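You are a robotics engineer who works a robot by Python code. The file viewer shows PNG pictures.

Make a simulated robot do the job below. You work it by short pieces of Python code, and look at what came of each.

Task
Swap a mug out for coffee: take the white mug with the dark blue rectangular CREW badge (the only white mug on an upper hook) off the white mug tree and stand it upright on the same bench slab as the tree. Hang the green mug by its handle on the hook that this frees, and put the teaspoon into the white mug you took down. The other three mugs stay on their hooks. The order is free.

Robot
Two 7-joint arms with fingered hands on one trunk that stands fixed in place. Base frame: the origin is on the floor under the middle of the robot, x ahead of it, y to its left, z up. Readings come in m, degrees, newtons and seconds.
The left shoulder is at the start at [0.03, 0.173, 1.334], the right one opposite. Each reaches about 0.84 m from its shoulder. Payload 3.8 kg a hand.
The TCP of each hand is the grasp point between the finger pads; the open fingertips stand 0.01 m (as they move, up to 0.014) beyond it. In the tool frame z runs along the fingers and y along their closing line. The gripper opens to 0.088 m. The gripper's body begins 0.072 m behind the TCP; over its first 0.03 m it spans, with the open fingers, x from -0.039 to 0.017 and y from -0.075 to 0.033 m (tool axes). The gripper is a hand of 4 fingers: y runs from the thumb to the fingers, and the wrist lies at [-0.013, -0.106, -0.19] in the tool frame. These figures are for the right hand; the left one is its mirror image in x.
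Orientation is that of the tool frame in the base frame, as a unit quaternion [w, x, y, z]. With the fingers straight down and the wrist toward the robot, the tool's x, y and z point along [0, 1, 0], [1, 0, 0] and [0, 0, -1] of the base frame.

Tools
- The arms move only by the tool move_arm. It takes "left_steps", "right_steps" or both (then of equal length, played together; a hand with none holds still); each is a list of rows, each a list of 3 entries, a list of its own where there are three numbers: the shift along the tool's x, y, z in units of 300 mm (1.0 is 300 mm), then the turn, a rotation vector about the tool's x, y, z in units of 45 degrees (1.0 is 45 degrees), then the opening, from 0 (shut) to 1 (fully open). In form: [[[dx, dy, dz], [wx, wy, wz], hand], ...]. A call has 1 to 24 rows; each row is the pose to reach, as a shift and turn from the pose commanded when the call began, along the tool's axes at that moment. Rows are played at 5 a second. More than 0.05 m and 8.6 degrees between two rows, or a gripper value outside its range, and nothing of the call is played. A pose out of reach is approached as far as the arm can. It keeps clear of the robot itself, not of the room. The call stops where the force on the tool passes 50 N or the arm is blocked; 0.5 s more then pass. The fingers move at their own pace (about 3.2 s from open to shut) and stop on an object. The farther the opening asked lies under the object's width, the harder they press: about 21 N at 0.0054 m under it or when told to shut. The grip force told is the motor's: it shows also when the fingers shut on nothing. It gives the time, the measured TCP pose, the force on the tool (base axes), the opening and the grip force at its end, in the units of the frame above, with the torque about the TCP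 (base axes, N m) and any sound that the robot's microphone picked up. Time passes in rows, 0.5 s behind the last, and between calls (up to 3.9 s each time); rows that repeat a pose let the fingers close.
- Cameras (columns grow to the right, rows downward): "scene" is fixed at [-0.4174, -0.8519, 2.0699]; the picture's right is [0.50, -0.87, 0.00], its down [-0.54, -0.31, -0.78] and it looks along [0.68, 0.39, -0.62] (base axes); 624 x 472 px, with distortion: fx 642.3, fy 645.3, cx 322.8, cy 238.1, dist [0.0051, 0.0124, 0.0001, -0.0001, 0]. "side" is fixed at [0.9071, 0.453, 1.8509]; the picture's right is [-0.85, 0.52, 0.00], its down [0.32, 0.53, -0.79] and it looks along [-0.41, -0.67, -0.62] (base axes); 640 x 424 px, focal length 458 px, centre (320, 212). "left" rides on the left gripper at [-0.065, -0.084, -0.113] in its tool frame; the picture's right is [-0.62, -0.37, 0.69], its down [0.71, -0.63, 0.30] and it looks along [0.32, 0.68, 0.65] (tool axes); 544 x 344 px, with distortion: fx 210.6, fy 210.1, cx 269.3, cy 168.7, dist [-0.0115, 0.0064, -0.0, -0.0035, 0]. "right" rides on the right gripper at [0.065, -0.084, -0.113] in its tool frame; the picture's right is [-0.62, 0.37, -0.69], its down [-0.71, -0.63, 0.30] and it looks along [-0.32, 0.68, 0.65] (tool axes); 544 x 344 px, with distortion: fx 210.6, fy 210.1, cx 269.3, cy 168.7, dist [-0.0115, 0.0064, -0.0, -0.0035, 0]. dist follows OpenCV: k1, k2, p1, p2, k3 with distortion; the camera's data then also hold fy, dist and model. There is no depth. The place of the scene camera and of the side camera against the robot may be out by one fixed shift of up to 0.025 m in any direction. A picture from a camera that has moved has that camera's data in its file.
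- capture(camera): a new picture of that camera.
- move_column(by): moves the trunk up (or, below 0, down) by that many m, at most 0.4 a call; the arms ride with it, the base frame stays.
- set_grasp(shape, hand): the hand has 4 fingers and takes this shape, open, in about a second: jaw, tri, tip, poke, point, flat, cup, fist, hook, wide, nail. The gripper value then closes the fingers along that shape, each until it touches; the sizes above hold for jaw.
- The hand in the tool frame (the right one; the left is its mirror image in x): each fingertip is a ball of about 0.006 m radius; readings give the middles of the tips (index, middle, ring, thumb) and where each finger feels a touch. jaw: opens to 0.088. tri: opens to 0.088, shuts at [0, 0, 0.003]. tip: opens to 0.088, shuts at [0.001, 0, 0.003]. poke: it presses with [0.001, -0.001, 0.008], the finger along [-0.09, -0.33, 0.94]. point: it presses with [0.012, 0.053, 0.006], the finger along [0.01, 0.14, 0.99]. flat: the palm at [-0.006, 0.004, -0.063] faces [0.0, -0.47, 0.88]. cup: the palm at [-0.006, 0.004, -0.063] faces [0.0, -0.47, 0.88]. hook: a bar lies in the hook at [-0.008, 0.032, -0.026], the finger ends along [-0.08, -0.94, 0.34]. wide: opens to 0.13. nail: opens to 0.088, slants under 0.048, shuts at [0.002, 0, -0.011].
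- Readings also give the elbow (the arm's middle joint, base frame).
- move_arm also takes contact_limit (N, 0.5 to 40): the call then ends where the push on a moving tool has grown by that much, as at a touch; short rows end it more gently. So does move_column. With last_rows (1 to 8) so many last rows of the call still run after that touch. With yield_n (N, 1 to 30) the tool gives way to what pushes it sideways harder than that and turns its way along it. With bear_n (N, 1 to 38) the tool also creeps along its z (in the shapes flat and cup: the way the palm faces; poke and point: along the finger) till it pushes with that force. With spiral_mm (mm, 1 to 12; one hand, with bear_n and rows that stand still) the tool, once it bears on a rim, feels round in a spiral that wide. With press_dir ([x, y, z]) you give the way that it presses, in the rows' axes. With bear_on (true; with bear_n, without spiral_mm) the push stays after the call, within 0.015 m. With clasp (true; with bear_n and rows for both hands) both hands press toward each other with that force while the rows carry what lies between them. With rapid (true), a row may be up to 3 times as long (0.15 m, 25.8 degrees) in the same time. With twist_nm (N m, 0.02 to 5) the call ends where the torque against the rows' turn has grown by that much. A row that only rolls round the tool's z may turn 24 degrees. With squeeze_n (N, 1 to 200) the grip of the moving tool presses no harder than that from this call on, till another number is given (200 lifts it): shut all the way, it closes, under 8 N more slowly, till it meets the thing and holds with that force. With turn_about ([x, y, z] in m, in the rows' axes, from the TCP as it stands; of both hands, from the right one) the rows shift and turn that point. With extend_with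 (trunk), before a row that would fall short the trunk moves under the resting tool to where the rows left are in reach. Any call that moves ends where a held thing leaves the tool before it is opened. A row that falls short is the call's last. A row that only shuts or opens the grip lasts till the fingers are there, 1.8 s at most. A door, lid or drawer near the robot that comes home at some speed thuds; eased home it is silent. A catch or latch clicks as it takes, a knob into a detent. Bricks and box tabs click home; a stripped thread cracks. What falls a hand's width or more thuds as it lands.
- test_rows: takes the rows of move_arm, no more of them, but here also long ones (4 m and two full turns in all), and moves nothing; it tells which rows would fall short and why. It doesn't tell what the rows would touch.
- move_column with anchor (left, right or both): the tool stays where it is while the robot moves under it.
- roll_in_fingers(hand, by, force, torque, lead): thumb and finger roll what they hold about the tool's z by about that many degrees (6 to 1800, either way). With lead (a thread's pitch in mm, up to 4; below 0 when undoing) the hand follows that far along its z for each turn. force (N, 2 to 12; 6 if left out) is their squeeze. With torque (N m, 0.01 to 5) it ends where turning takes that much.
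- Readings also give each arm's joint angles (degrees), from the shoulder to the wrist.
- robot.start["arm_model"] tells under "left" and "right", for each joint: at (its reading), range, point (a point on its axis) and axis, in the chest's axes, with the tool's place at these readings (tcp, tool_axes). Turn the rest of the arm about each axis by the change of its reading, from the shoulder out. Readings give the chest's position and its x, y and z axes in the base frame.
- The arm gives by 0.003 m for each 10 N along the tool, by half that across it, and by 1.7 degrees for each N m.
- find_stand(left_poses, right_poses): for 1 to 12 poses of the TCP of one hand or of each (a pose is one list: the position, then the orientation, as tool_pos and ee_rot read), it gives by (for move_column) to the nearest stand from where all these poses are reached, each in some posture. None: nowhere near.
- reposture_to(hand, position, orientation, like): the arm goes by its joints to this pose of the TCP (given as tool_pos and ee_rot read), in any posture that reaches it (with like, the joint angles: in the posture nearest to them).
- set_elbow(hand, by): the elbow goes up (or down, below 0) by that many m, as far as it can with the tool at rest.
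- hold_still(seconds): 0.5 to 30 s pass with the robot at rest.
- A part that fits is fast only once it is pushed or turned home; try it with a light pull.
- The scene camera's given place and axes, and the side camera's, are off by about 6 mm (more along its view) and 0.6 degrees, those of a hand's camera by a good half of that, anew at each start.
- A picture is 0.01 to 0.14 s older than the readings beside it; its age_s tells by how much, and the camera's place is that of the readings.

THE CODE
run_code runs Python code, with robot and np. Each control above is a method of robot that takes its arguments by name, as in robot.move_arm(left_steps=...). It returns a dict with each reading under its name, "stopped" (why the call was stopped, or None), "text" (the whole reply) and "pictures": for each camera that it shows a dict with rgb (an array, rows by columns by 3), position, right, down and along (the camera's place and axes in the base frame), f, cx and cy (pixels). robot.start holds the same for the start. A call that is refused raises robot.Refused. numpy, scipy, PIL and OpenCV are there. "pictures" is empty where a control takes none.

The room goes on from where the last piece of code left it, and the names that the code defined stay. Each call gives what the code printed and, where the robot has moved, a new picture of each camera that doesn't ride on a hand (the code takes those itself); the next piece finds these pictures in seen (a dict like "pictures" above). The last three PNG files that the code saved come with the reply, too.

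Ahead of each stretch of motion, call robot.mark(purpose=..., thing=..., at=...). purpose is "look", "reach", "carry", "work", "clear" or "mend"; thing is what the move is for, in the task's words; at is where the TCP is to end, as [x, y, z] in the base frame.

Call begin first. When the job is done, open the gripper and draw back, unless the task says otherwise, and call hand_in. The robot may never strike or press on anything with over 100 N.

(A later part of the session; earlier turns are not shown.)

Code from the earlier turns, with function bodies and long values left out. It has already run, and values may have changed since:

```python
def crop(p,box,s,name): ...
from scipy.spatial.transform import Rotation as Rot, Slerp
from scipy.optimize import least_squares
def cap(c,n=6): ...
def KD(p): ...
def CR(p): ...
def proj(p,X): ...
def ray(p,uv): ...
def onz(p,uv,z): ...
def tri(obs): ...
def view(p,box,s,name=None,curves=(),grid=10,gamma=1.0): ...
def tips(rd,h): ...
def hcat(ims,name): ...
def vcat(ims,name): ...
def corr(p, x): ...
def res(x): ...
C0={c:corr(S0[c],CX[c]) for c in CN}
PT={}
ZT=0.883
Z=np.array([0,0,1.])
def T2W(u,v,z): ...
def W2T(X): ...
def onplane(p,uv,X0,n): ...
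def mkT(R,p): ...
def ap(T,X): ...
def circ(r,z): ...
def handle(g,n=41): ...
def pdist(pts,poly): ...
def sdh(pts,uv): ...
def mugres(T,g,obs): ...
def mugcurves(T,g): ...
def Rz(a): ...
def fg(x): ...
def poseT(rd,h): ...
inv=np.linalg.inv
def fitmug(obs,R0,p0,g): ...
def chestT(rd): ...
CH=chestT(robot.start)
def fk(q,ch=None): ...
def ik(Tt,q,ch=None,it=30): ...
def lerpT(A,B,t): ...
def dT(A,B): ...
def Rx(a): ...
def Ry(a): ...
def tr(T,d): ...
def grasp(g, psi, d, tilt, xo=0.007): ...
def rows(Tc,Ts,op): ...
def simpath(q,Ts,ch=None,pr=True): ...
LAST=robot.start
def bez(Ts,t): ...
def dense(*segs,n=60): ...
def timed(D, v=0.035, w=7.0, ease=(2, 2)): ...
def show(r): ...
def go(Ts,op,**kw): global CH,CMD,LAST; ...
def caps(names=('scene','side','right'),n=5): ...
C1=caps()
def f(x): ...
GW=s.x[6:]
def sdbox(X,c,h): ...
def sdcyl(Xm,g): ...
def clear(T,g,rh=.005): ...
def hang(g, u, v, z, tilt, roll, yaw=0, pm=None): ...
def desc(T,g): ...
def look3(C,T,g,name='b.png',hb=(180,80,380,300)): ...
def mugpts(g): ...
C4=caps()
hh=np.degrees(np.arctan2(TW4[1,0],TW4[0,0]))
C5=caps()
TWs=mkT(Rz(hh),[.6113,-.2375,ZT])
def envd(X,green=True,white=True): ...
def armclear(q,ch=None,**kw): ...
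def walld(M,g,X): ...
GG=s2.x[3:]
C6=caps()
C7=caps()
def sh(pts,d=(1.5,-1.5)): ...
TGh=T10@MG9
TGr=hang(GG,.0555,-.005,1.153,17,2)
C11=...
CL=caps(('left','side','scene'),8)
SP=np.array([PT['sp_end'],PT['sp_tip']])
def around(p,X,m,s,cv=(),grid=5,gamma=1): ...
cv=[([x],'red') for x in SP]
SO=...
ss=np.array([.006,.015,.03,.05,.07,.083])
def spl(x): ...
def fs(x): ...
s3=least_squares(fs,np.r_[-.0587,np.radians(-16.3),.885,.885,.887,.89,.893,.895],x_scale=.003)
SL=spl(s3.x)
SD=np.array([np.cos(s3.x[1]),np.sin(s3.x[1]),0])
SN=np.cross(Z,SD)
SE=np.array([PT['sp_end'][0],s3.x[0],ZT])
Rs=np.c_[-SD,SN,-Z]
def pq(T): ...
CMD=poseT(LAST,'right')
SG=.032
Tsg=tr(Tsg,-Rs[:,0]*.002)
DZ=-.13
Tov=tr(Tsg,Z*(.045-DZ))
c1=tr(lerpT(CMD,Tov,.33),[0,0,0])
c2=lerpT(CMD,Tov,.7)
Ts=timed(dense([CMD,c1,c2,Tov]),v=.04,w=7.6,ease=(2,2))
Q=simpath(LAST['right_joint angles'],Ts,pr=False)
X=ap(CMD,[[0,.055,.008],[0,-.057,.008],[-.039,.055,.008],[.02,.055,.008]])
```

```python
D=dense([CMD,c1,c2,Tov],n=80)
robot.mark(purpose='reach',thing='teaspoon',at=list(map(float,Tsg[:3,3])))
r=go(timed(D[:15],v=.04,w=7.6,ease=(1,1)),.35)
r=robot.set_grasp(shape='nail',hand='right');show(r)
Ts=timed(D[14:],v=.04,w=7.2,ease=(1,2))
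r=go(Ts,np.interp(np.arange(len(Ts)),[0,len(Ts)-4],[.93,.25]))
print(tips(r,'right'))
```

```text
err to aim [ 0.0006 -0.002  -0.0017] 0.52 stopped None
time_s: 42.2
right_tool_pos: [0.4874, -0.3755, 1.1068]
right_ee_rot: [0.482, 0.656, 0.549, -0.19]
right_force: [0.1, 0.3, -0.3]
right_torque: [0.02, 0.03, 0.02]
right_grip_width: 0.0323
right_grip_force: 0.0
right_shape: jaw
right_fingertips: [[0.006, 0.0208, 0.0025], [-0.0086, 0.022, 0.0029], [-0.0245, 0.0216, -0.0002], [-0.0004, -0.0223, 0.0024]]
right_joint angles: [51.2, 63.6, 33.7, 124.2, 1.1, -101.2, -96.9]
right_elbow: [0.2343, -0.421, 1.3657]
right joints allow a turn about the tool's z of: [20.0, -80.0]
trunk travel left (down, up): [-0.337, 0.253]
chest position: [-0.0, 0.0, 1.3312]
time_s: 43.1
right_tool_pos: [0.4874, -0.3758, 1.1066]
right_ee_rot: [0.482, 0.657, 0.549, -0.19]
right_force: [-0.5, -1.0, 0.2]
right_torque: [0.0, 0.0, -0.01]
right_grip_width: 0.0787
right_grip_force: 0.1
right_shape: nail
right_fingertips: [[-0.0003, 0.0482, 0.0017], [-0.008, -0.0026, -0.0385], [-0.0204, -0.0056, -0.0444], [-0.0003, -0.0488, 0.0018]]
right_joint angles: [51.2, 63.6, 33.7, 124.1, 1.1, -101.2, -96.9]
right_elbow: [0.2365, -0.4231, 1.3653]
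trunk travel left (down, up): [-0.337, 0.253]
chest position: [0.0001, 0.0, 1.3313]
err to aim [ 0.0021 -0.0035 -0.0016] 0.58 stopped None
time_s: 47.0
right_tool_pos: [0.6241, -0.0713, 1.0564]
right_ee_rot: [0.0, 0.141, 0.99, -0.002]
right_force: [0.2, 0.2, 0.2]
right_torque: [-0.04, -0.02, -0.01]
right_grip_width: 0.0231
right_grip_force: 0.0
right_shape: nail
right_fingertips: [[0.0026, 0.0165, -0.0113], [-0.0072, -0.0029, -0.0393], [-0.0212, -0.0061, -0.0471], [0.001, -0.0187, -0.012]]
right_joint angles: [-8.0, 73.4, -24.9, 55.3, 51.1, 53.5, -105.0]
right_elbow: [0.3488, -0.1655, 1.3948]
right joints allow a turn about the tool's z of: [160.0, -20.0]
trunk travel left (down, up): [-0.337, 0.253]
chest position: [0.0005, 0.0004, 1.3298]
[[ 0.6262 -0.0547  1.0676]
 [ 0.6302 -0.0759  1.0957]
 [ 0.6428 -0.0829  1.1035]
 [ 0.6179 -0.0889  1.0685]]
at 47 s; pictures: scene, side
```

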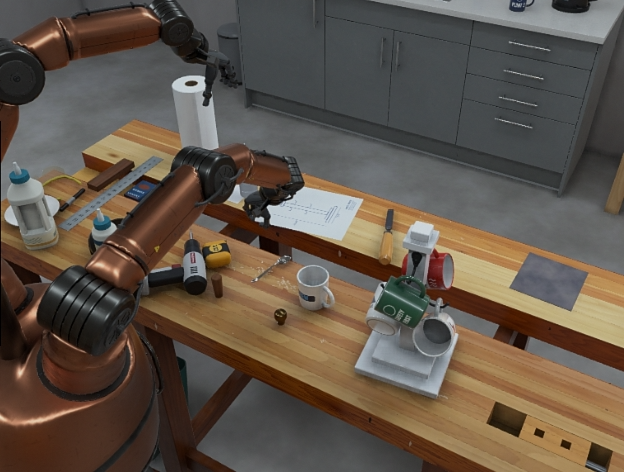

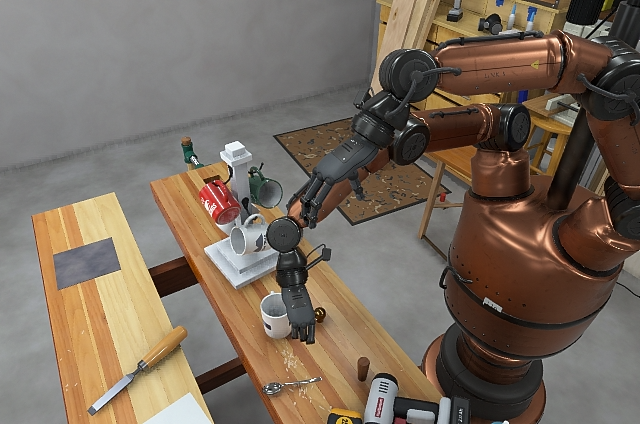

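```python
print(armclear(LAST['right_joint angles'],tr(CH,Z*-.18),green=False))
r=robot.move_column(by=-.15);LAST=r;CH=chestT(r);show(r);print(r['left_tool_pos'])
CMD=poseT(r,'right');C12=caps(('scene','side','right','left'))
tp=tips(r,'right');print(tp)
cv=[(SL,'lime'),([tp[0]],'red'),([tp[3]],'red'),([SE+SD*SG+Z*.003],'yellow')]
view(C12['right'],(130,120,360,300),5,'a.png',cv,10,gamma=.7)
hcat([around(C12['side'],np.r_[SP,tp],12,8,cv,gamma=.7),around(C12['left'],np.r_[SP,tp],12,5,cv,10,gamma=.7)],'b.png')
```

```text
['fore-white 0.058', 'wrist-white 0.042', 'flange-white 0.037', 'cam-white 0.064', 'palm-bench 0.034']
time_s: 49.4
right_tool_pos: [0.6237, -0.0687, 0.9083]
right_ee_rot: [0.001, 0.137, 0.991, -0.001]
right_force: [-0.2, 0.7, -0.6]
right_torque: [0.03, -0.01, 0.01]
right_grip_width: 0.0231
right_grip_force: 0.1
right_shape: nail
right_fingertips: [[0.0026, 0.0165, -0.0113], [-0.0072, -0.0029, -0.0393], [-0.0212, -0.0061, -0.0471], [0.001, -0.0187, -0.012]]
right_joint angles: [-8.1, 73.5, -25.3, 55.2, 51.5, 53.9, -105.5]
right_elbow: [0.3491, -0.1656, 1.2492]
trunk travel left (down, up): [-0.187, 0.403]
chest position: [0.0005, 0.0001, 1.1796]
[0.5984, -0.017, 1.2661]
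[[ 0.6257 -0.0521  0.9196]
 [ 0.6298 -0.0734  0.9476]
 [ 0.6424 -0.0802  0.9555]
 [ 0.6176 -0.0864  0.9203]]
at 49 s; pictures: scene, side, a.png, b.png
```

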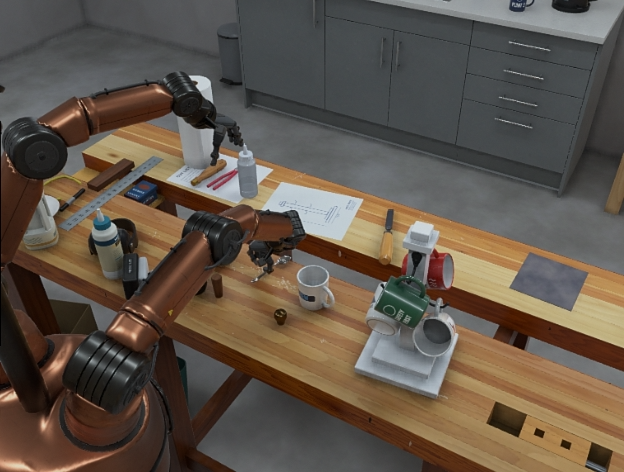

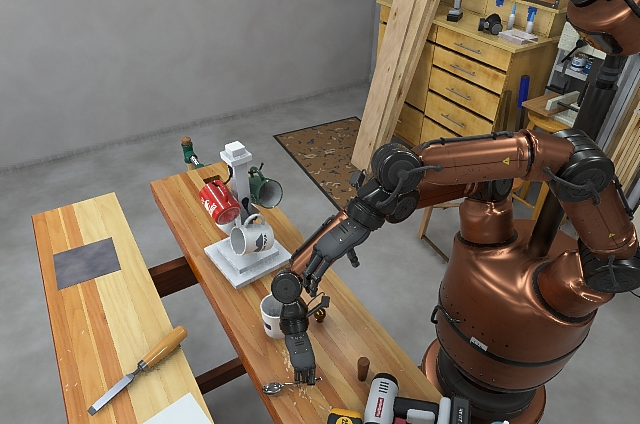

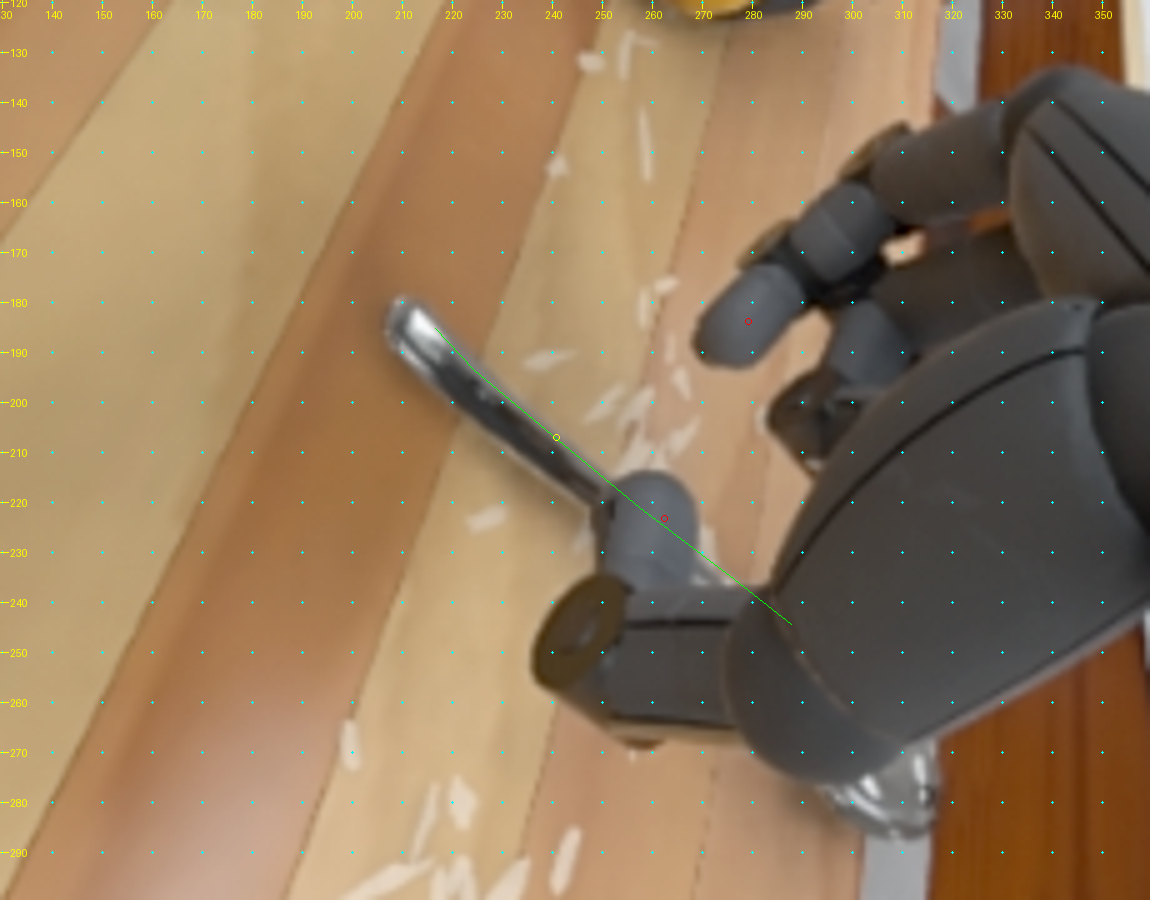

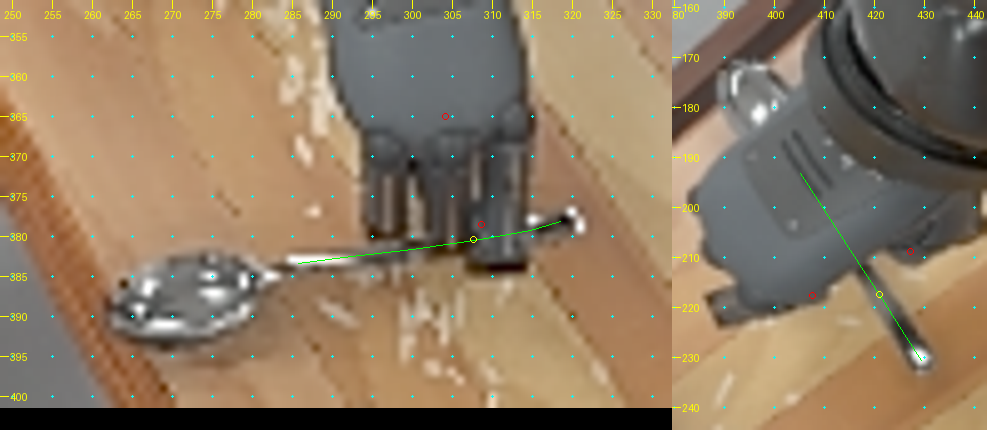

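```python
for n,uv,x in [('ttip',(261.5,221.5),.001),('IP disc',(247.5,244),.008),('itip',(278,184),.0026)]:
    print(n,ap(inv(CMD),onplane(C12['right'],uv,ap(CMD,[x,0,0]),CMD[:3,0])))
SG=.033
mid=(np.array(LAST['right_fingertips'][0])+np.array(LAST['right_fingertips'][3]))/2
Tdn=mkT(Rs,SE+SD*SG+Z*.0115-Rs@mid)
Ts=timed(dense([CMD,Tdn]),v=.005,ease=(0,1))
r=go(Ts,.25,contact_limit=3)
r=go([CMD]*6,.25,bear_n=3);CMD=poseT(r,'right')
C13=caps();tp=tips(r,'right');print(tp,(tp-SE)@np.c_[SD,SN,Z])
cv=[(SL,'lime'),([tp[0]],'red'),([tp[3]],'red')]
view(C13['right'],(190,130,360,290),6,'a.png',cv,10,gamma=.7)
```

```text
ttip [ 0.001  -0.0171 -0.0102]
IP disc [ 0.008  -0.039  -0.0188]
itip [ 0.0026  0.0168 -0.01  ]
err to aim [ 0.0004 -0.0029 -0.0006] 0.13 stopped None
time_s: 50.9
right_tool_pos: [0.6235, -0.0698, 0.8822]
right_ee_rot: [0.001, 0.137, 0.991, 0.0]
right_force: [-0.3, 0.0, 1.4]
right_torque: [-0.02, 0.02, -0.03]
right_grip_width: 0.0231
right_grip_force: 0.1
right_shape: nail
right_fingertips: [[0.0026, 0.0165, -0.0113], [-0.0072, -0.0029, -0.0393], [-0.0212, -0.0061, -0.0471], [0.001, -0.0187, -0.012]]
right_joint angles: [-6.6, 76.5, -24.1, 53.4, 51.7, 52.5, -106.6]
right_elbow: [0.3501, -0.1678, 1.2281]
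right joints allow a turn about the tool's z of: [160.0, -20.0]
trunk travel left (down, up): [-0.187, 0.403]
chest position: [0.0008, 0.0, 1.1795]
err to aim [-0.0003 -0.0021 -0.0075] 0.13 stopped None
time_s: 52.4
right_tool_pos: [0.6228, -0.069, 0.8753]
right_ee_rot: [0.001, 0.137, 0.991, 0.0]
right_force: [0.8, -0.2, 1.0]
right_mean force: [-0.06, 0.02, 0.23]
right_torque: [0.0, -0.01, -0.02]
right_grip_width: 0.0229
right_grip_force: 0.1
right_shape: nail
right_fingertips: [[0.0026, 0.0165, -0.0113], [-0.0072, -0.0029, -0.0393], [-0.0212, -0.0061, -0.0471], [0.001, -0.0187, -0.012]]
right_touch: [[0.0046, 0.0132, -0.0054], -, -, -]
right_joint angles: [-6.2, 77.4, -23.9, 52.7, 51.7, 52.2, -106.8]
right_elbow: [0.3514, -0.1665, 1.2241]
right joints allow a turn about the tool's z of: [160.0, -10.0]
trunk travel left (down, up): [-0.187, 0.403]
chest position: [0.0008, 0.0001, 1.1795]
[[ 0.6248 -0.0524  0.8866]
 [ 0.6289 -0.0737  0.9146]
 [ 0.6415 -0.0806  0.9224]
 [ 0.6167 -0.0867  0.8873]] [[ 0.0325  0.0155  0.0036]
 [ 0.0422 -0.0039  0.0316]
 [ 0.0562 -0.0071  0.0394]
 [ 0.034  -0.0197  0.0043]]
at 52 s; pictures: scene, side, a.png
```

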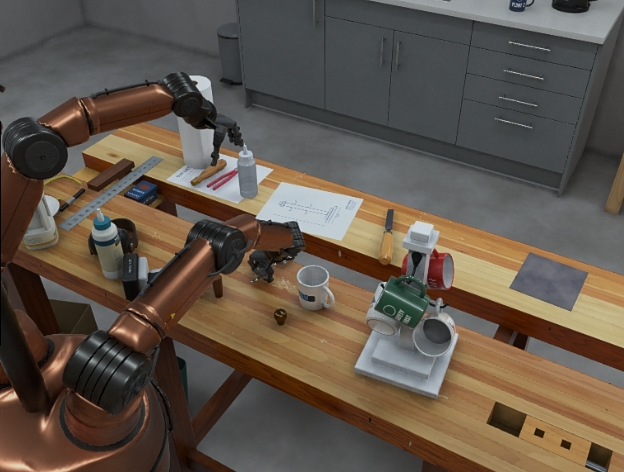

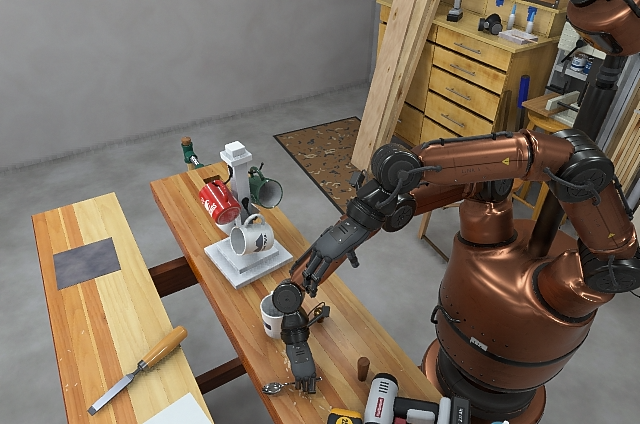

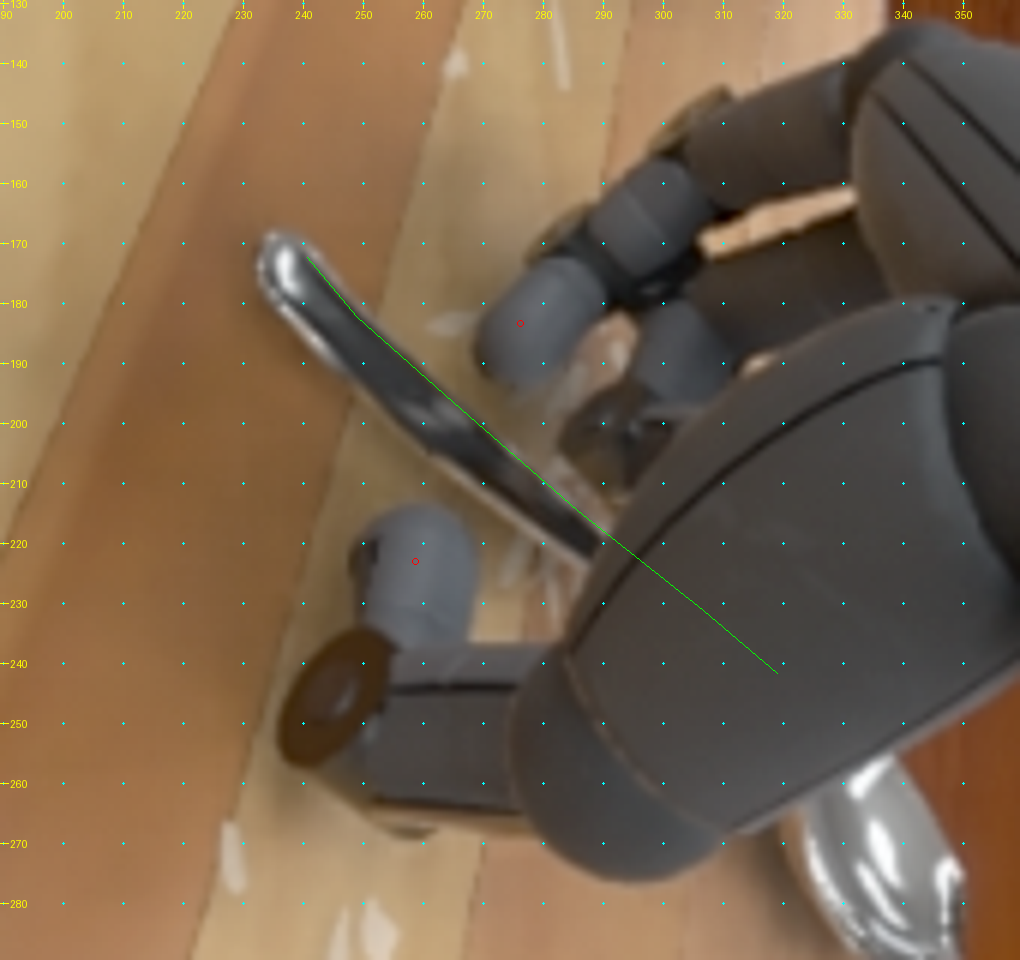

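```python
r=go([CMD]*7,[.25]*3+[0]*4,bear_n=3,squeeze_n=5);CMD=poseT(r,'right')
C14=caps();tp=tips(r,'right');print((tp-SE)@np.c_[SD,SN,Z])
cv=[(SL,'lime'),([tp[0]],'red'),([tp[3]],'red')]
view(C14['right'],(190,130,370,300),6,'a.png',cv,10,gamma=.7)
```

```text
err to aim [ 0.0001  0.0002 -0.0001] 0.0 stopped None
time_s: 55.4
right_tool_pos: [0.6229, -0.0688, 0.8752]
right_ee_rot: [0.001, 0.137, 0.991, 0.0]
right_force: [-1.5, 0.2, 4.3]
right_mean force: [-0.08, 0.49, 3.03]
right_torque: [0.02, 0.02, -0.02]
right_grip_width: 0.0024
right_grip_force: 4.4
right_shape: nail
right_fingertips: [[0.0041, 0.0029, -0.0115], [-0.0069, -0.0018, -0.0479], [-0.0208, -0.005, -0.0523], [0.0025, -0.013, -0.0116]]
right_touch: [[0.0036, 0.0004, -0.0088], -, -, [0.0023, -0.0089, -0.009]]
right_joint angles: [-6.2, 77.5, -23.9, 52.5, 51.7, 52.2, -106.7]
right_elbow: [0.3531, -0.1675, 1.2247]
right joints allow a turn about the tool's z of: [160.0, -10.0]
trunk travel left (down, up): [-0.187, 0.403]
chest position: [0.0003, 0.0001, 1.1795]
[[ 0.031   0.0021  0.0037]
 [ 0.0419 -0.0026  0.0401]
 [ 0.0558 -0.0058  0.0445]
 [ 0.0326 -0.0138  0.0038]]
at 55 s; pictures: scene, side, a.png
```

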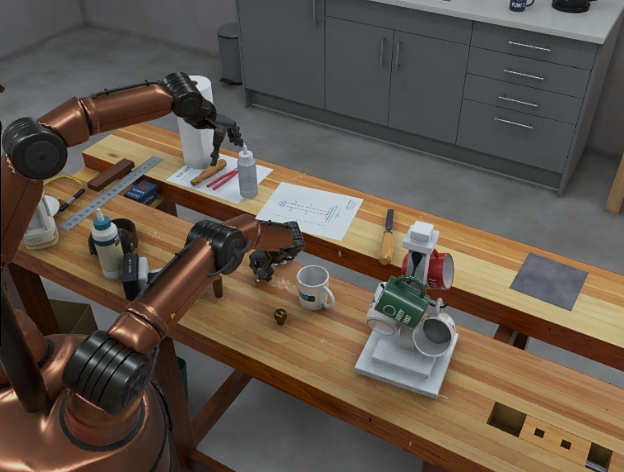

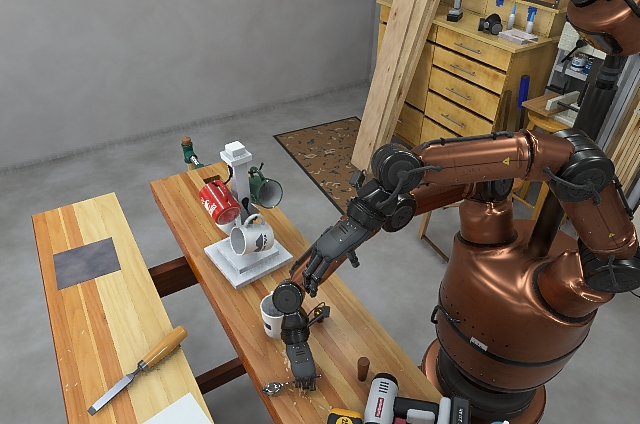

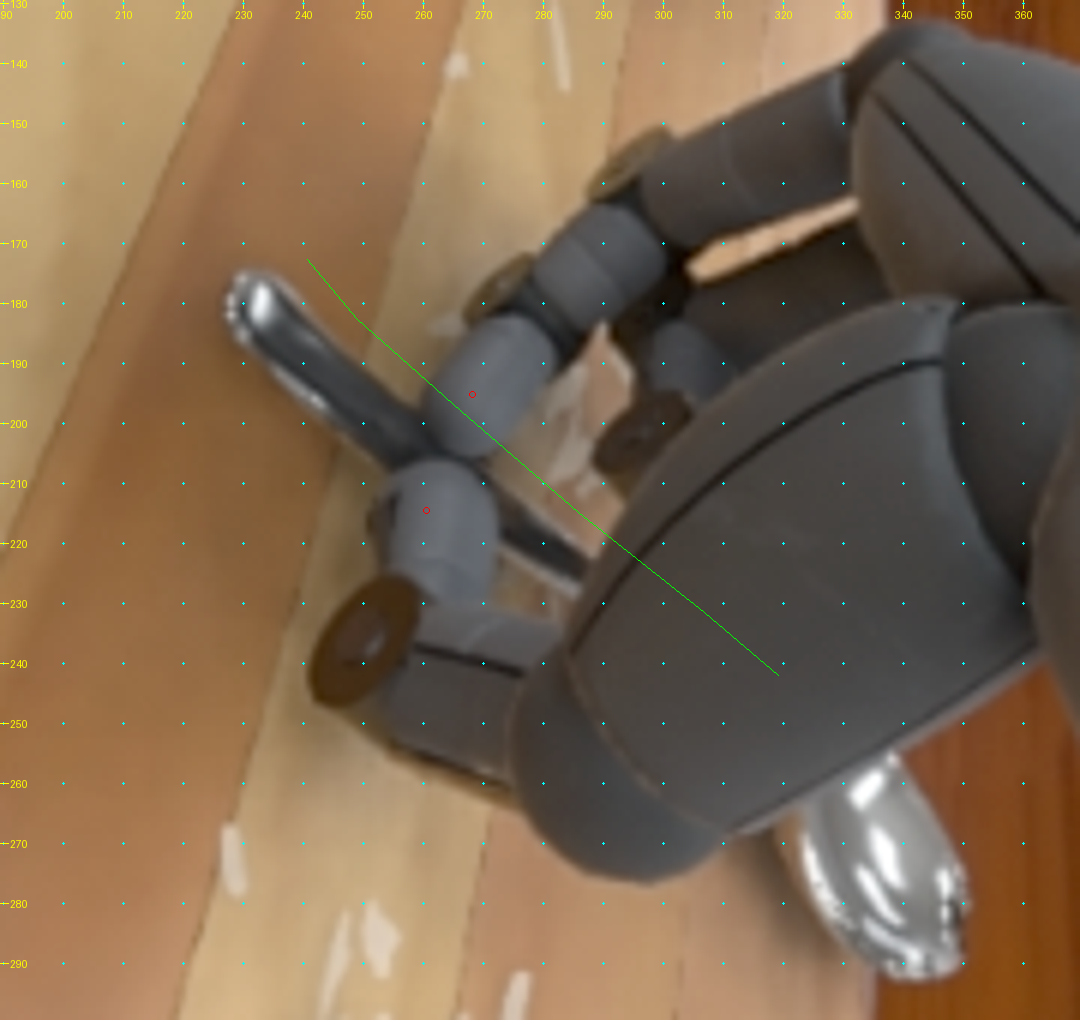

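```python
robot.mark(purpose='carry',thing='teaspoon',at=[.59,-.235,.98])
Ts=[tr(CMD,Z*z) for z in (.004,.010,.018,.026,.034,.040)]
r=go(Ts,0)
C15=caps(('scene','side','right','left'));tp=tips(r,'right');print((tp-SE)@np.c_[SD,SN,Z])
cv=[(SL,'lime'),([tp[0]],'red'),([tp[3]],'red')]
view(C15['right'],(190,130,370,300),6,'a.png',cv,10,gamma=.7)
hcat([around(C15['side'],np.r_[SP,tp],15,8,cv,gamma=.7),around(C15['scene'],np.r_[SP,tp],15,8,cv,10,gamma=.7)],'b.png')
```

```text
err to aim [ 0.0003 -0.0009 -0.0009] 0.11 stopped None
time_s: 56.9
right_tool_pos: [0.6232, -0.0697, 0.9143]
right_ee_rot: [0.001, 0.137, 0.991, -0.001]
right_force: [0.1, -0.6, -0.1]
right_torque: [0.01, 0.0, -0.02]
right_grip_width: 0.0002
right_grip_force: 4.8
right_shape: nail
right_fingertips: [[0.0034, 0.0024, -0.0098], [-0.0069, -0.0018, -0.0479], [-0.0212, -0.0047, -0.0536], [0.0018, -0.0122, -0.0114]]
right_touch: [[0.0005, 0.0005, -0.0058], -, -, [0.0027, -0.0081, -0.0057]]
right_joint angles: [-8.1, 72.4, -24.3, 55.8, 50.1, 53.7, -104.7]
right_elbow: [0.3432, -0.1681, 1.2513]
right joints allow a turn about the tool's z of: [160.0, -20.0]
trunk travel left (down, up): [-0.187, 0.403]
chest position: [0.0007, 0.0, 1.1795]
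[[ 0.0322  0.0009  0.0411]
 [ 0.0424 -0.0033  0.0792]
 [ 0.0567 -0.0062  0.085 ]
 [ 0.0338 -0.0137  0.0427]]
at 57 s; pictures: scene, side, a.png, b.png
```

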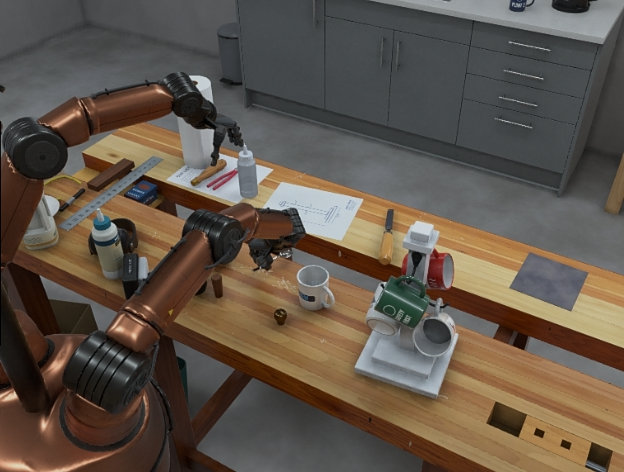

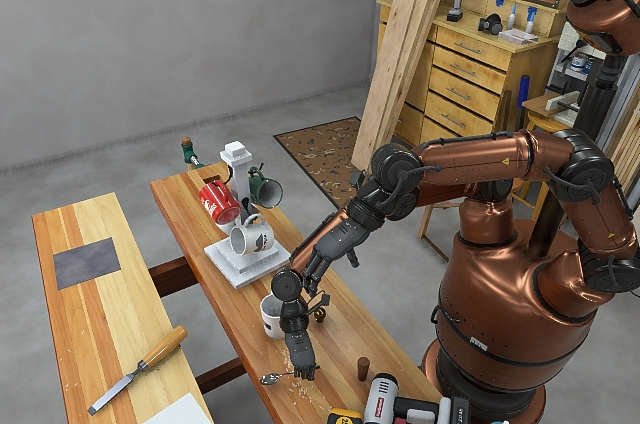

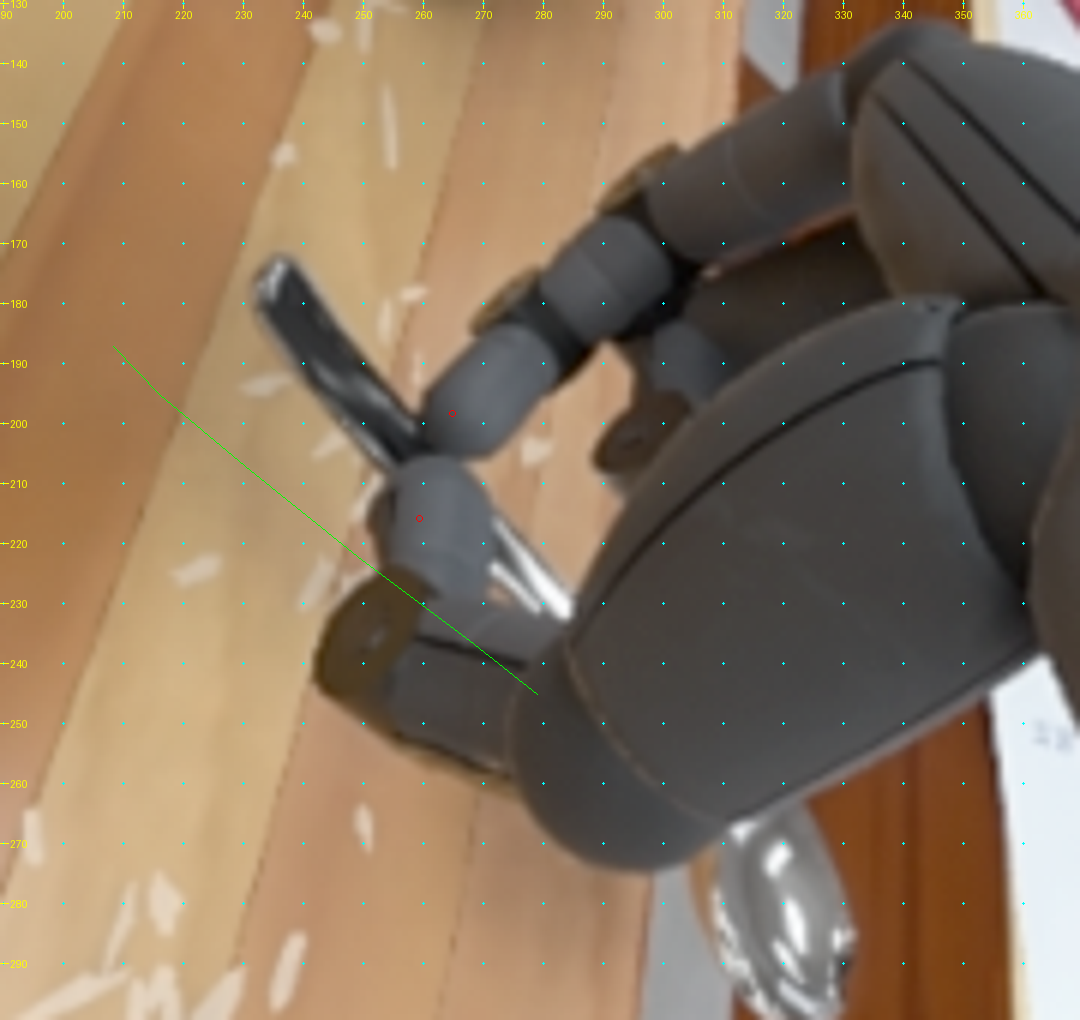

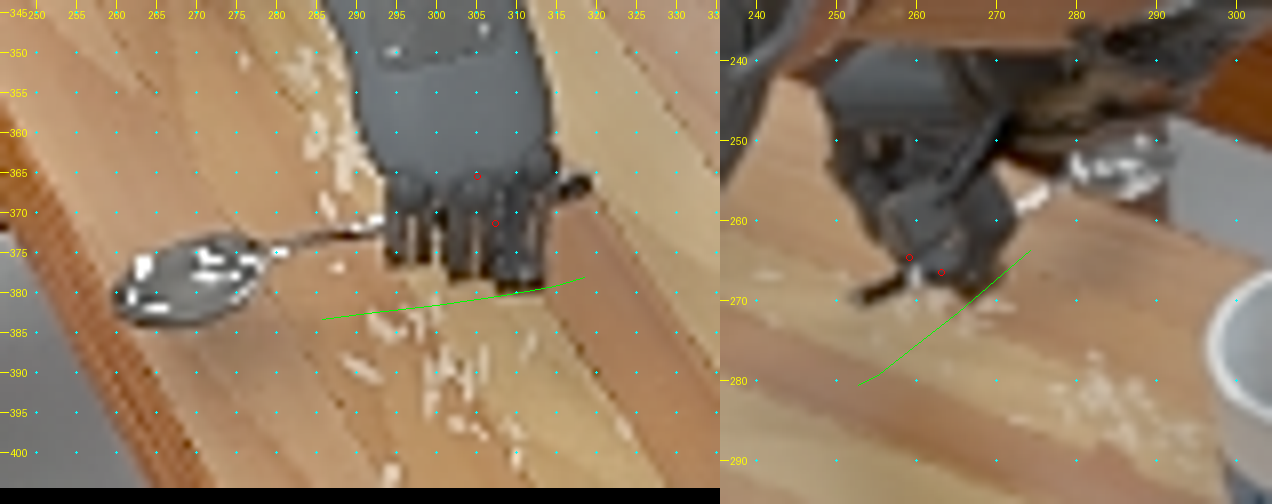

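```python
T15=poseT(LAST,'right')
Xt,e=tri([(C15['side'],(259.5,380.5)),(C15['scene'],(291.7,251)),(C15['right'],(326,298))]);print(Xt,e,ap(inv(T15),Xt))
Xe,e=tri([(C15['side'],(319.5,366.3)),(C15['scene'],(252,270)),(C15['right'],(235.5,172))]);print(Xe,e,ap(inv(T15),Xe),np.linalg.norm(Xt-Xe))
Xn,e=tri([(C15['side'],(283,373.7)),(C15['scene'],(277,256))]);print(Xn,e,ap(inv(T15),Xn))
for n,uv,x in [('mDIP',(296,202),-.001),('mPIP',(300,183),-.009)]: print(n,ap(inv(T15),onplane(C15['right'],uv,ap(T15,[x,0,0]),T15[:3,0])))
for n,uv,z in [('rPIP',(297,374.5),-.028),('mPIP',(304,376),-.027),('iPIP',(310,377),-.026)]: print(n,ap(inv(T15),onplane(C15['side'],uv,ap(T15,[0,0,z]),T15[:3,2])))
cv=mugcurves(TWs,GW);Xw=ap(TWs,mugpts(GW))
hcat([around(C11['side'],Xw,6,11,cv),around(C15['scene'],Xw,6,11,cv)],'a.png')
view(C15['left'],(340,100,544,280),5,'b.png',cv+[([x],'red') for x in list(tips(LAST,'right'))+[Xt,Xe]],gamma=.7)
```

```text
[ 0.7199 -0.1081  0.9131] [array([ 0.2, -0.2]), array([0.7, 0.7]), array([ 1.7, -2.9])] [-0.1035 -0.0107  0.0015]
[ 0.5915 -0.0629  0.9259] [array([-0.2, -0.1]), array([-0.3,  0.1]), array([0.1, 0.4])] [ 0.0323 -0.0021 -0.0117] 0.13664772724754998
[ 0.6712 -0.0892  0.9255] [array([-0.3, -0.1]), array([-0.3,  0.1])] [-0.0515 -0.0058 -0.0111]
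mDIP [-0.001  -0.0043 -0.0369]
mPIP [-0.009   0.0257 -0.0238]
rPIP [-0.0232  0.0152 -0.028 ]
mPIP [-0.0091  0.0221 -0.027 ]
iPIP [ 0.0031  0.0273 -0.026 ]
at 57 s; pictures: a.png, b.png
```

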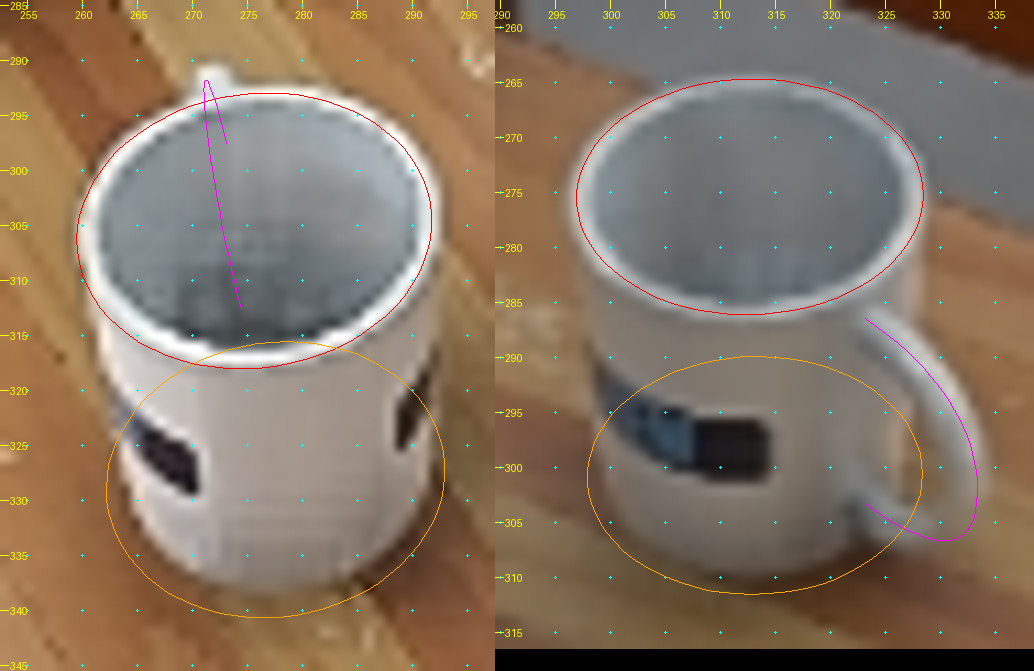

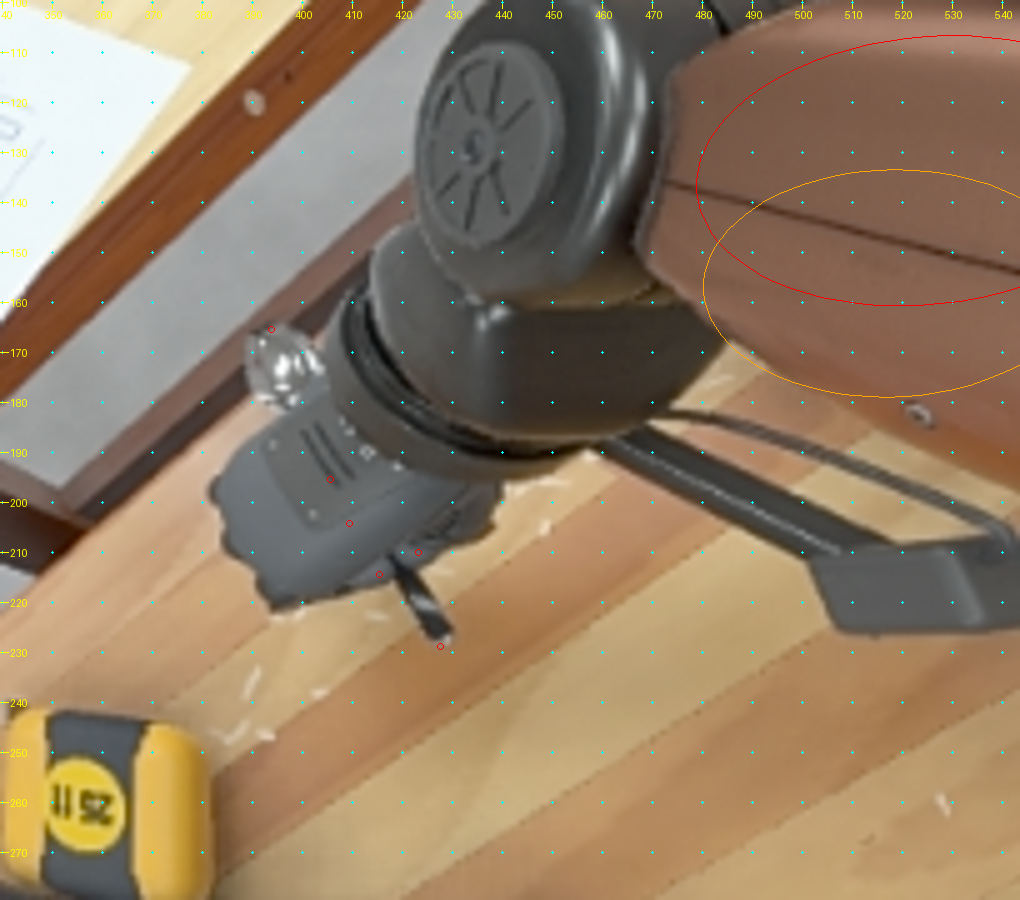

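```python
TWs=mkT(Rz(hh),[.6105,-.2375,ZT])
def cs(a,b,r,n=6): return np.c_[np.linspace(a,b,n),np.full(n,r)]
HN=np.r_[cs([-.028,.019,-.068],[-.025,.018,-.028],.009),cs([-.025,.018,-.028],[-.022,-.003,-.04],.008),cs([-.022,-.003,-.04],[-.021,-.005,-.054],.007),
 cs([-.01,.024,-.067],[-.009,.023,-.025],.008),cs([-.009,.023,-.025],[-.007,.001,-.034],.008),cs([.007,.025,-.066],[.005,.029,-.026],.008),cs([.005,.029,-.026],[.003,.003,-.01],.007),
 cs([.002,-.012,-.011],[.002,-.031,-.015],.008),cs([.002,-.031,-.015],[.002,-.037,-.045],.01),cs([-.027,.019,-.068],[-.027,-.03,-.11],.012,8),cs([-.027,0,-.07],[-.027,-.035,-.1],.012),cs([-.013,-.052,-.118],[-.013,-.07,-.142],.034,2)]
def spoonpts(tip,pin=np.array([.002,-.004,-.007])):
    d=tip-pin;L=np.linalg.norm(d);d/=L;w=np.array([0,1.,0]);w-=d*(w@d);w/=np.linalg.norm(w);n=np.cross(w,d)
    return np.array([pin+d*a*L/.106+w*b+n*c for a,b,c in [(-.031,0,-.002),(0,0,0),(.015,0,-.002),(.03,0,-.005),(.052,0,-.008),(.07,.011,-.003),(.07,-.011,-.003),(.085,.014,-.001),(.085,-.014,-.001),(.085,0,.006),(.098,.01,0),(.098,-.01,0),(.106,0,0)]])
TIP=ap(inv(T15),Xt);SPT=spoonpts(TIP.copy())
def spose(head,gam,lat,px,py,pz,tip):
    Rh=Rz(head-74.3)@Rs
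    R=Rh@Ry(gam)@Rz(lat)
    return mkT(R,TWs[:3,3]+Rh[:,0]*px+Rh[:,1]*py+Z*pz-R@tip)
print(spose(-25,60,0,0,0,.01,TIP))
def hcl(T): return (walld(TWs,GW,ap(T,HN[:,:3]))-HN[:,3]).min()
def scl(T,S): 
    X=ap(T,S);Xm=ap(inv(TWs),X);d=walld(TWs,GW,X)-.001
    return np.where((np.hypot(Xm[:,0],Xm[:,1])>GW[0]-.002)&(Xm[:,2]<GW[1]),-1,d).min()
def search(tip,S,gams):
  for gam in gams:
    best=None
    for lat in (-15,-5,5,15):
        for px in (-.024,-.016,-.008,0,.008):
            for py in (-.014,-.007,0,.007,.014):
                for pz in np.arange(.005,.035,.002):
                    T=spose(-25,gam,lat,px,py,pz,tip)
                    if hcl(T)>.005:
                        if scl(T,S)>.004 and (best is None or (pz,-scl(T,S))<best[:2]): best=(pz,-scl(T,S),lat,px,py,hcl(T))
                        break
    print(gam,None if best is None else np.round(best,4))
search(TIP,SPT,(45,52,58,65,72,80))
```

```text
[[ 0.2111  0.9065  0.3657  0.6415]
 [ 0.4532 -0.4223  0.785  -0.1963]
 [ 0.866   0.     -0.5     0.9833]
 [ 0.      0.      0.      1.    ]]
45 [ 0.025  -0.0054 -5.     -0.024   0.007   0.0051]
52 [ 0.013  -0.0081 -5.     -0.024  -0.007   0.0055]
58 [ 0.009  -0.0104 -5.     -0.016   0.      0.0053]
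65 [  0.007   -0.0125 -15.      -0.016    0.       0.0052]
72 [  0.011   -0.0174 -15.      -0.008    0.007    0.0059]
80 [ 0.005  -0.0052 15.     -0.024  -0.007   0.0079]
at 57 s; pictures: none, as the robot has not moved
```

```python
CMD=T15.copy()
PL={}
for head in (-15,-30):
    Tin=spose(head,62,-10,-.016,0,.008,TIP);Tab=spose(head,62,-10,-.008,0,.113,TIP)
    c1=tr(lerpT(CMD,Tab,.08),[-.012,0.01,.085]);c2=tr(lerpT(CMD,Tab,.65),[-.025,0,.075])
    Ts=timed(dense([CMD,c1,c2,Tab]),v=.022,w=6.3,ease=(2,2));PL[head]=(Ts,Tin,Tab);print(head,len(Ts),dT(CMD,Tab))
    Q=simpath(LAST['right_joint angles'],Ts+[Tin],pr=False)
    for T,q in list(zip(Ts+[Tin],Q))[::-2][::-1]:
        print(T[:3,3].round(3),'tip',ap(T,TIP).round(3),q.round(),walld(TWs,GW,ap(T,SPT)).min().round(3),armclear(q,green=False)[0:3])
    print(np.abs(np.diff(Q[:-1],axis=0)).max(),robot.test_rows(right_steps=rows(CMD,(Ts+[Tin])[-24:],0))['text'].split('\n')[0])
```

```text
-15 19 (np.float64(0.21609041704200177), np.float64(97.46600343068498))
[ 0.62  -0.071  0.936] tip [ 0.716 -0.112  0.932] [  -9.   69.  -24.   59.   51.   54. -104.] 0.105 ['fore-white 0.111', 'wrist-white 0.095', 'flange-white 0.071']
[ 0.614 -0.081  0.977] tip [ 0.704 -0.131  0.965] [  -8.   63.  -23.   64.   54.   55. -100.] 0.085 ['fore-white 0.141', 'wrist-white 0.125', 'flange-white 0.092']
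[ 0.609 -0.096  1.012] tip [ 0.689 -0.158  0.988] [ -5.  57. -22.  70.  59.  56. -96.] 0.061 ['fore-white 0.160', 'wrist-white 0.144', 'flange-white 0.110']
[ 0.606 -0.113  1.038] tip [ 0.674 -0.182  1.   ] [ -2.  52. -21.  74.  64.  56. -93.] 0.046 ['fore-hookL 0.158', 'wrist-hookL 0.142', 'flange-white 0.124']
[ 0.604 -0.13   1.058] tip [ 0.658 -0.202  1.007] [  1.  49. -20.  79.  71.  56. -89.] 0.038 ['fore-hookL 0.138', 'wrist-hookL 0.122', 'flange-white 0.132']
[ 0.604 -0.147  1.073] tip [ 0.643 -0.219  1.009] [  4.  46. -18.  84.  77.  55. -86.] 0.036 ['fore-hookL 0.123', 'wrist-hookL 0.107', 'flange-hookL 0.125']
[ 0.605 -0.164  1.084] tip [ 0.628 -0.232  1.008] [  7.  44. -17.  88.  85.  54. -84.] 0.04 ['fore-hookL 0.113', 'wrist-hookL 0.097', 'flange-hookL 0.115']
[ 0.608 -0.181  1.089] tip [ 0.616 -0.24   1.004] [  9.  42. -16.  92.  92.  53. -82.] 0.043 ['fore-hookL 0.109', 'wrist-hookL 0.093', 'flange-hookL 0.111']
[ 0.612 -0.195  1.089] tip [ 0.609 -0.245  0.998] [ 11.  42. -15.  95. 100.  52. -80.] 0.038 ['fore-hookL 0.107', 'wrist-hookL 0.091', 'flange-hookL 0.106']
[ 0.611 -0.205  0.983] tip [ 0.606 -0.253  0.891] [ 17.  56. -14.  90. 106.  57. -90.] 0.015 ['fore-mount 0.053', 'wrist-mount 0.037', 'flange-white 0.047']
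4.237675570706742 every row is in reach
-30 21 (np.float64(0.21714846874995317), np.float64(108.73249697059683))
[ 0.621 -0.071  0.935] tip [ 0.716 -0.113  0.932] [  -9.   69.  -24.   59.   51.   54. -104.] 0.105 ['fore-white 0.111', 'wrist-white 0.095', 'flange-white 0.070']
[ 0.616 -0.08   0.976] tip [ 0.705 -0.133  0.965] [  -8.   62.  -23.   66.   55.   53. -101.] 0.084 ['fore-white 0.139', 'wrist-white 0.123', 'flange-white 0.090']
[ 0.612 -0.094  1.008] tip [ 0.691 -0.159  0.986] [ -5.  56. -21.  73.  61.  52. -99.] 0.061 ['fore-white 0.156', 'wrist-white 0.140', 'flange-white 0.107']
[ 0.61  -0.109  1.032] tip [ 0.677 -0.182  0.999] [ -2.  51. -19.  78.  67.  51. -97.] 0.046 ['fore-hookL 0.164', 'wrist-hookL 0.148', 'flange-white 0.119']
[ 0.609 -0.124  1.051] tip [ 0.662 -0.202  1.006] [  1.  47. -17.  84.  75.  49. -96.] 0.037 ['fore-hookL 0.149', 'wrist-hookL 0.133', 'flange-white 0.127']
[ 0.609 -0.139  1.066] tip [ 0.647 -0.218  1.009] [  3.  44. -15.  89.  83.  47. -96.] 0.036 ['fore-hookL 0.140', 'wrist-hookL 0.124', 'flange-white 0.131']
[ 0.611 -0.155  1.078] tip [ 0.633 -0.23   1.01 ] [  6.  41. -14.  94.  93.  45. -96.] 0.039 ['fore-hookL 0.137', 'wrist-hookL 0.121', 'flange-white 0.134']
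[ 0.613 -0.17   1.086] tip [ 0.621 -0.238  1.008] [  8.  39. -12.  98. 103.  44. -97.] 0.043 ['fore-hookL 0.138', 'wrist-hookL 0.122', 'flange-white 0.135']
[ 0.617 -0.185  1.089] tip [ 0.612 -0.243  1.003] [  9.  38. -11. 102. 115.  43. -98.] 0.043 ['fore-hookL 0.143', 'wrist-hookL 0.127', 'flange-white 0.134']
[ 0.622 -0.197  1.089] tip [ 0.607 -0.244  0.998] [ 10.  38. -11. 104. 125.  43. -98.] 0.038 ['fore-hookL 0.148', 'wrist-hookL 0.132', 'flange-white 0.130']
[ 0.62  -0.207  0.983] tip [ 0.603 -0.251  0.891] [  15.   53.  -12.  100.  130.   53. -106.] 0.015 ['fore-mount 0.100', 'wrist-mount 0.084', 'flange-white 0.047']
5.98972162362594 every row is in reach
at 57 s; pictures: scene, side
```

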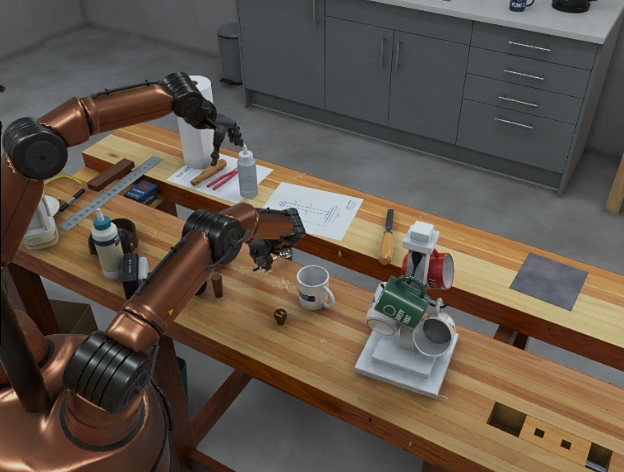

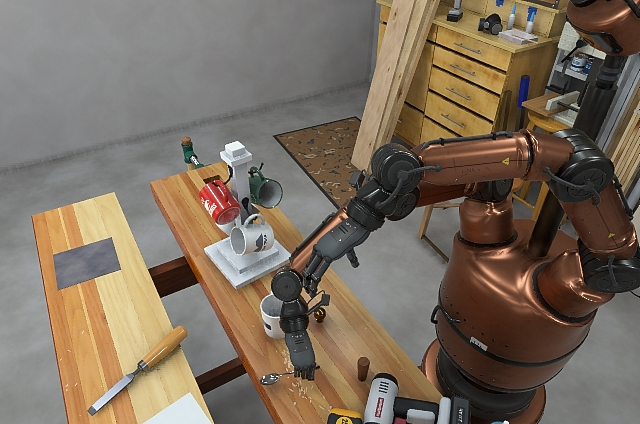

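```python
Ts,Tin,Tab=PL[-30]
robot.mark(purpose='carry',thing='teaspoon',at=list(map(float,Tin[:3,3])))
r=go(Ts,0)
C16=caps(('scene','side','right','left'));T16=poseT(r,'right');tp=tips(r,'right')
Xs=ap(T16,SPT);cv=mugcurves(TWs,GW)[:1]+[([x],'lime') for x in Xs]
view(C16['right'],(190,130,400,344),5,'a.png',cv,10,gamma=.7)
hcat([around(C16['side'],np.r_[Xs,Xw],12,8,cv,gamma=.7),around(C16['scene'],np.r_[Xs,Xw],12,8,cv,5,gamma=.7)],'b.png')
```

```text
err to aim [-0.0003  0.0008 -0.0003] 0.27 stopped None
time_s: 62.2
right_tool_pos: [0.6235, -0.1988, 1.088]
right_ee_rot: [-0.219, 0.703, 0.49, 0.467]
right_force: [0.0, -0.3, -0.1]
right_torque: [0.01, 0.01, 0.01]
right_grip_width: 0.0002
right_grip_force: 5.1
right_shape: nail
right_fingertips: [[0.0035, 0.0021, -0.0112], [-0.0069, -0.0018, -0.0479], [-0.0212, -0.0047, -0.0536], [0.0018, -0.0122, -0.0114]]
right_touch: [[0.0029, -0.0005, -0.0074], -, -, [0.003, -0.0083, -0.0057]]
right_joint angles: [10.6, 38.5, -9.8, 104.5, 127.0, 43.0, -98.6]
right_elbow: [0.2533, -0.2953, 1.3813]
right joints allow a turn about the tool's z of: [40.0, -130.0]
trunk travel left (down, up): [-0.187, 0.403]
chest position: [0.0007, 0.0, 1.1792]
at 62 s; pictures: scene, side, a.png, b.png
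```

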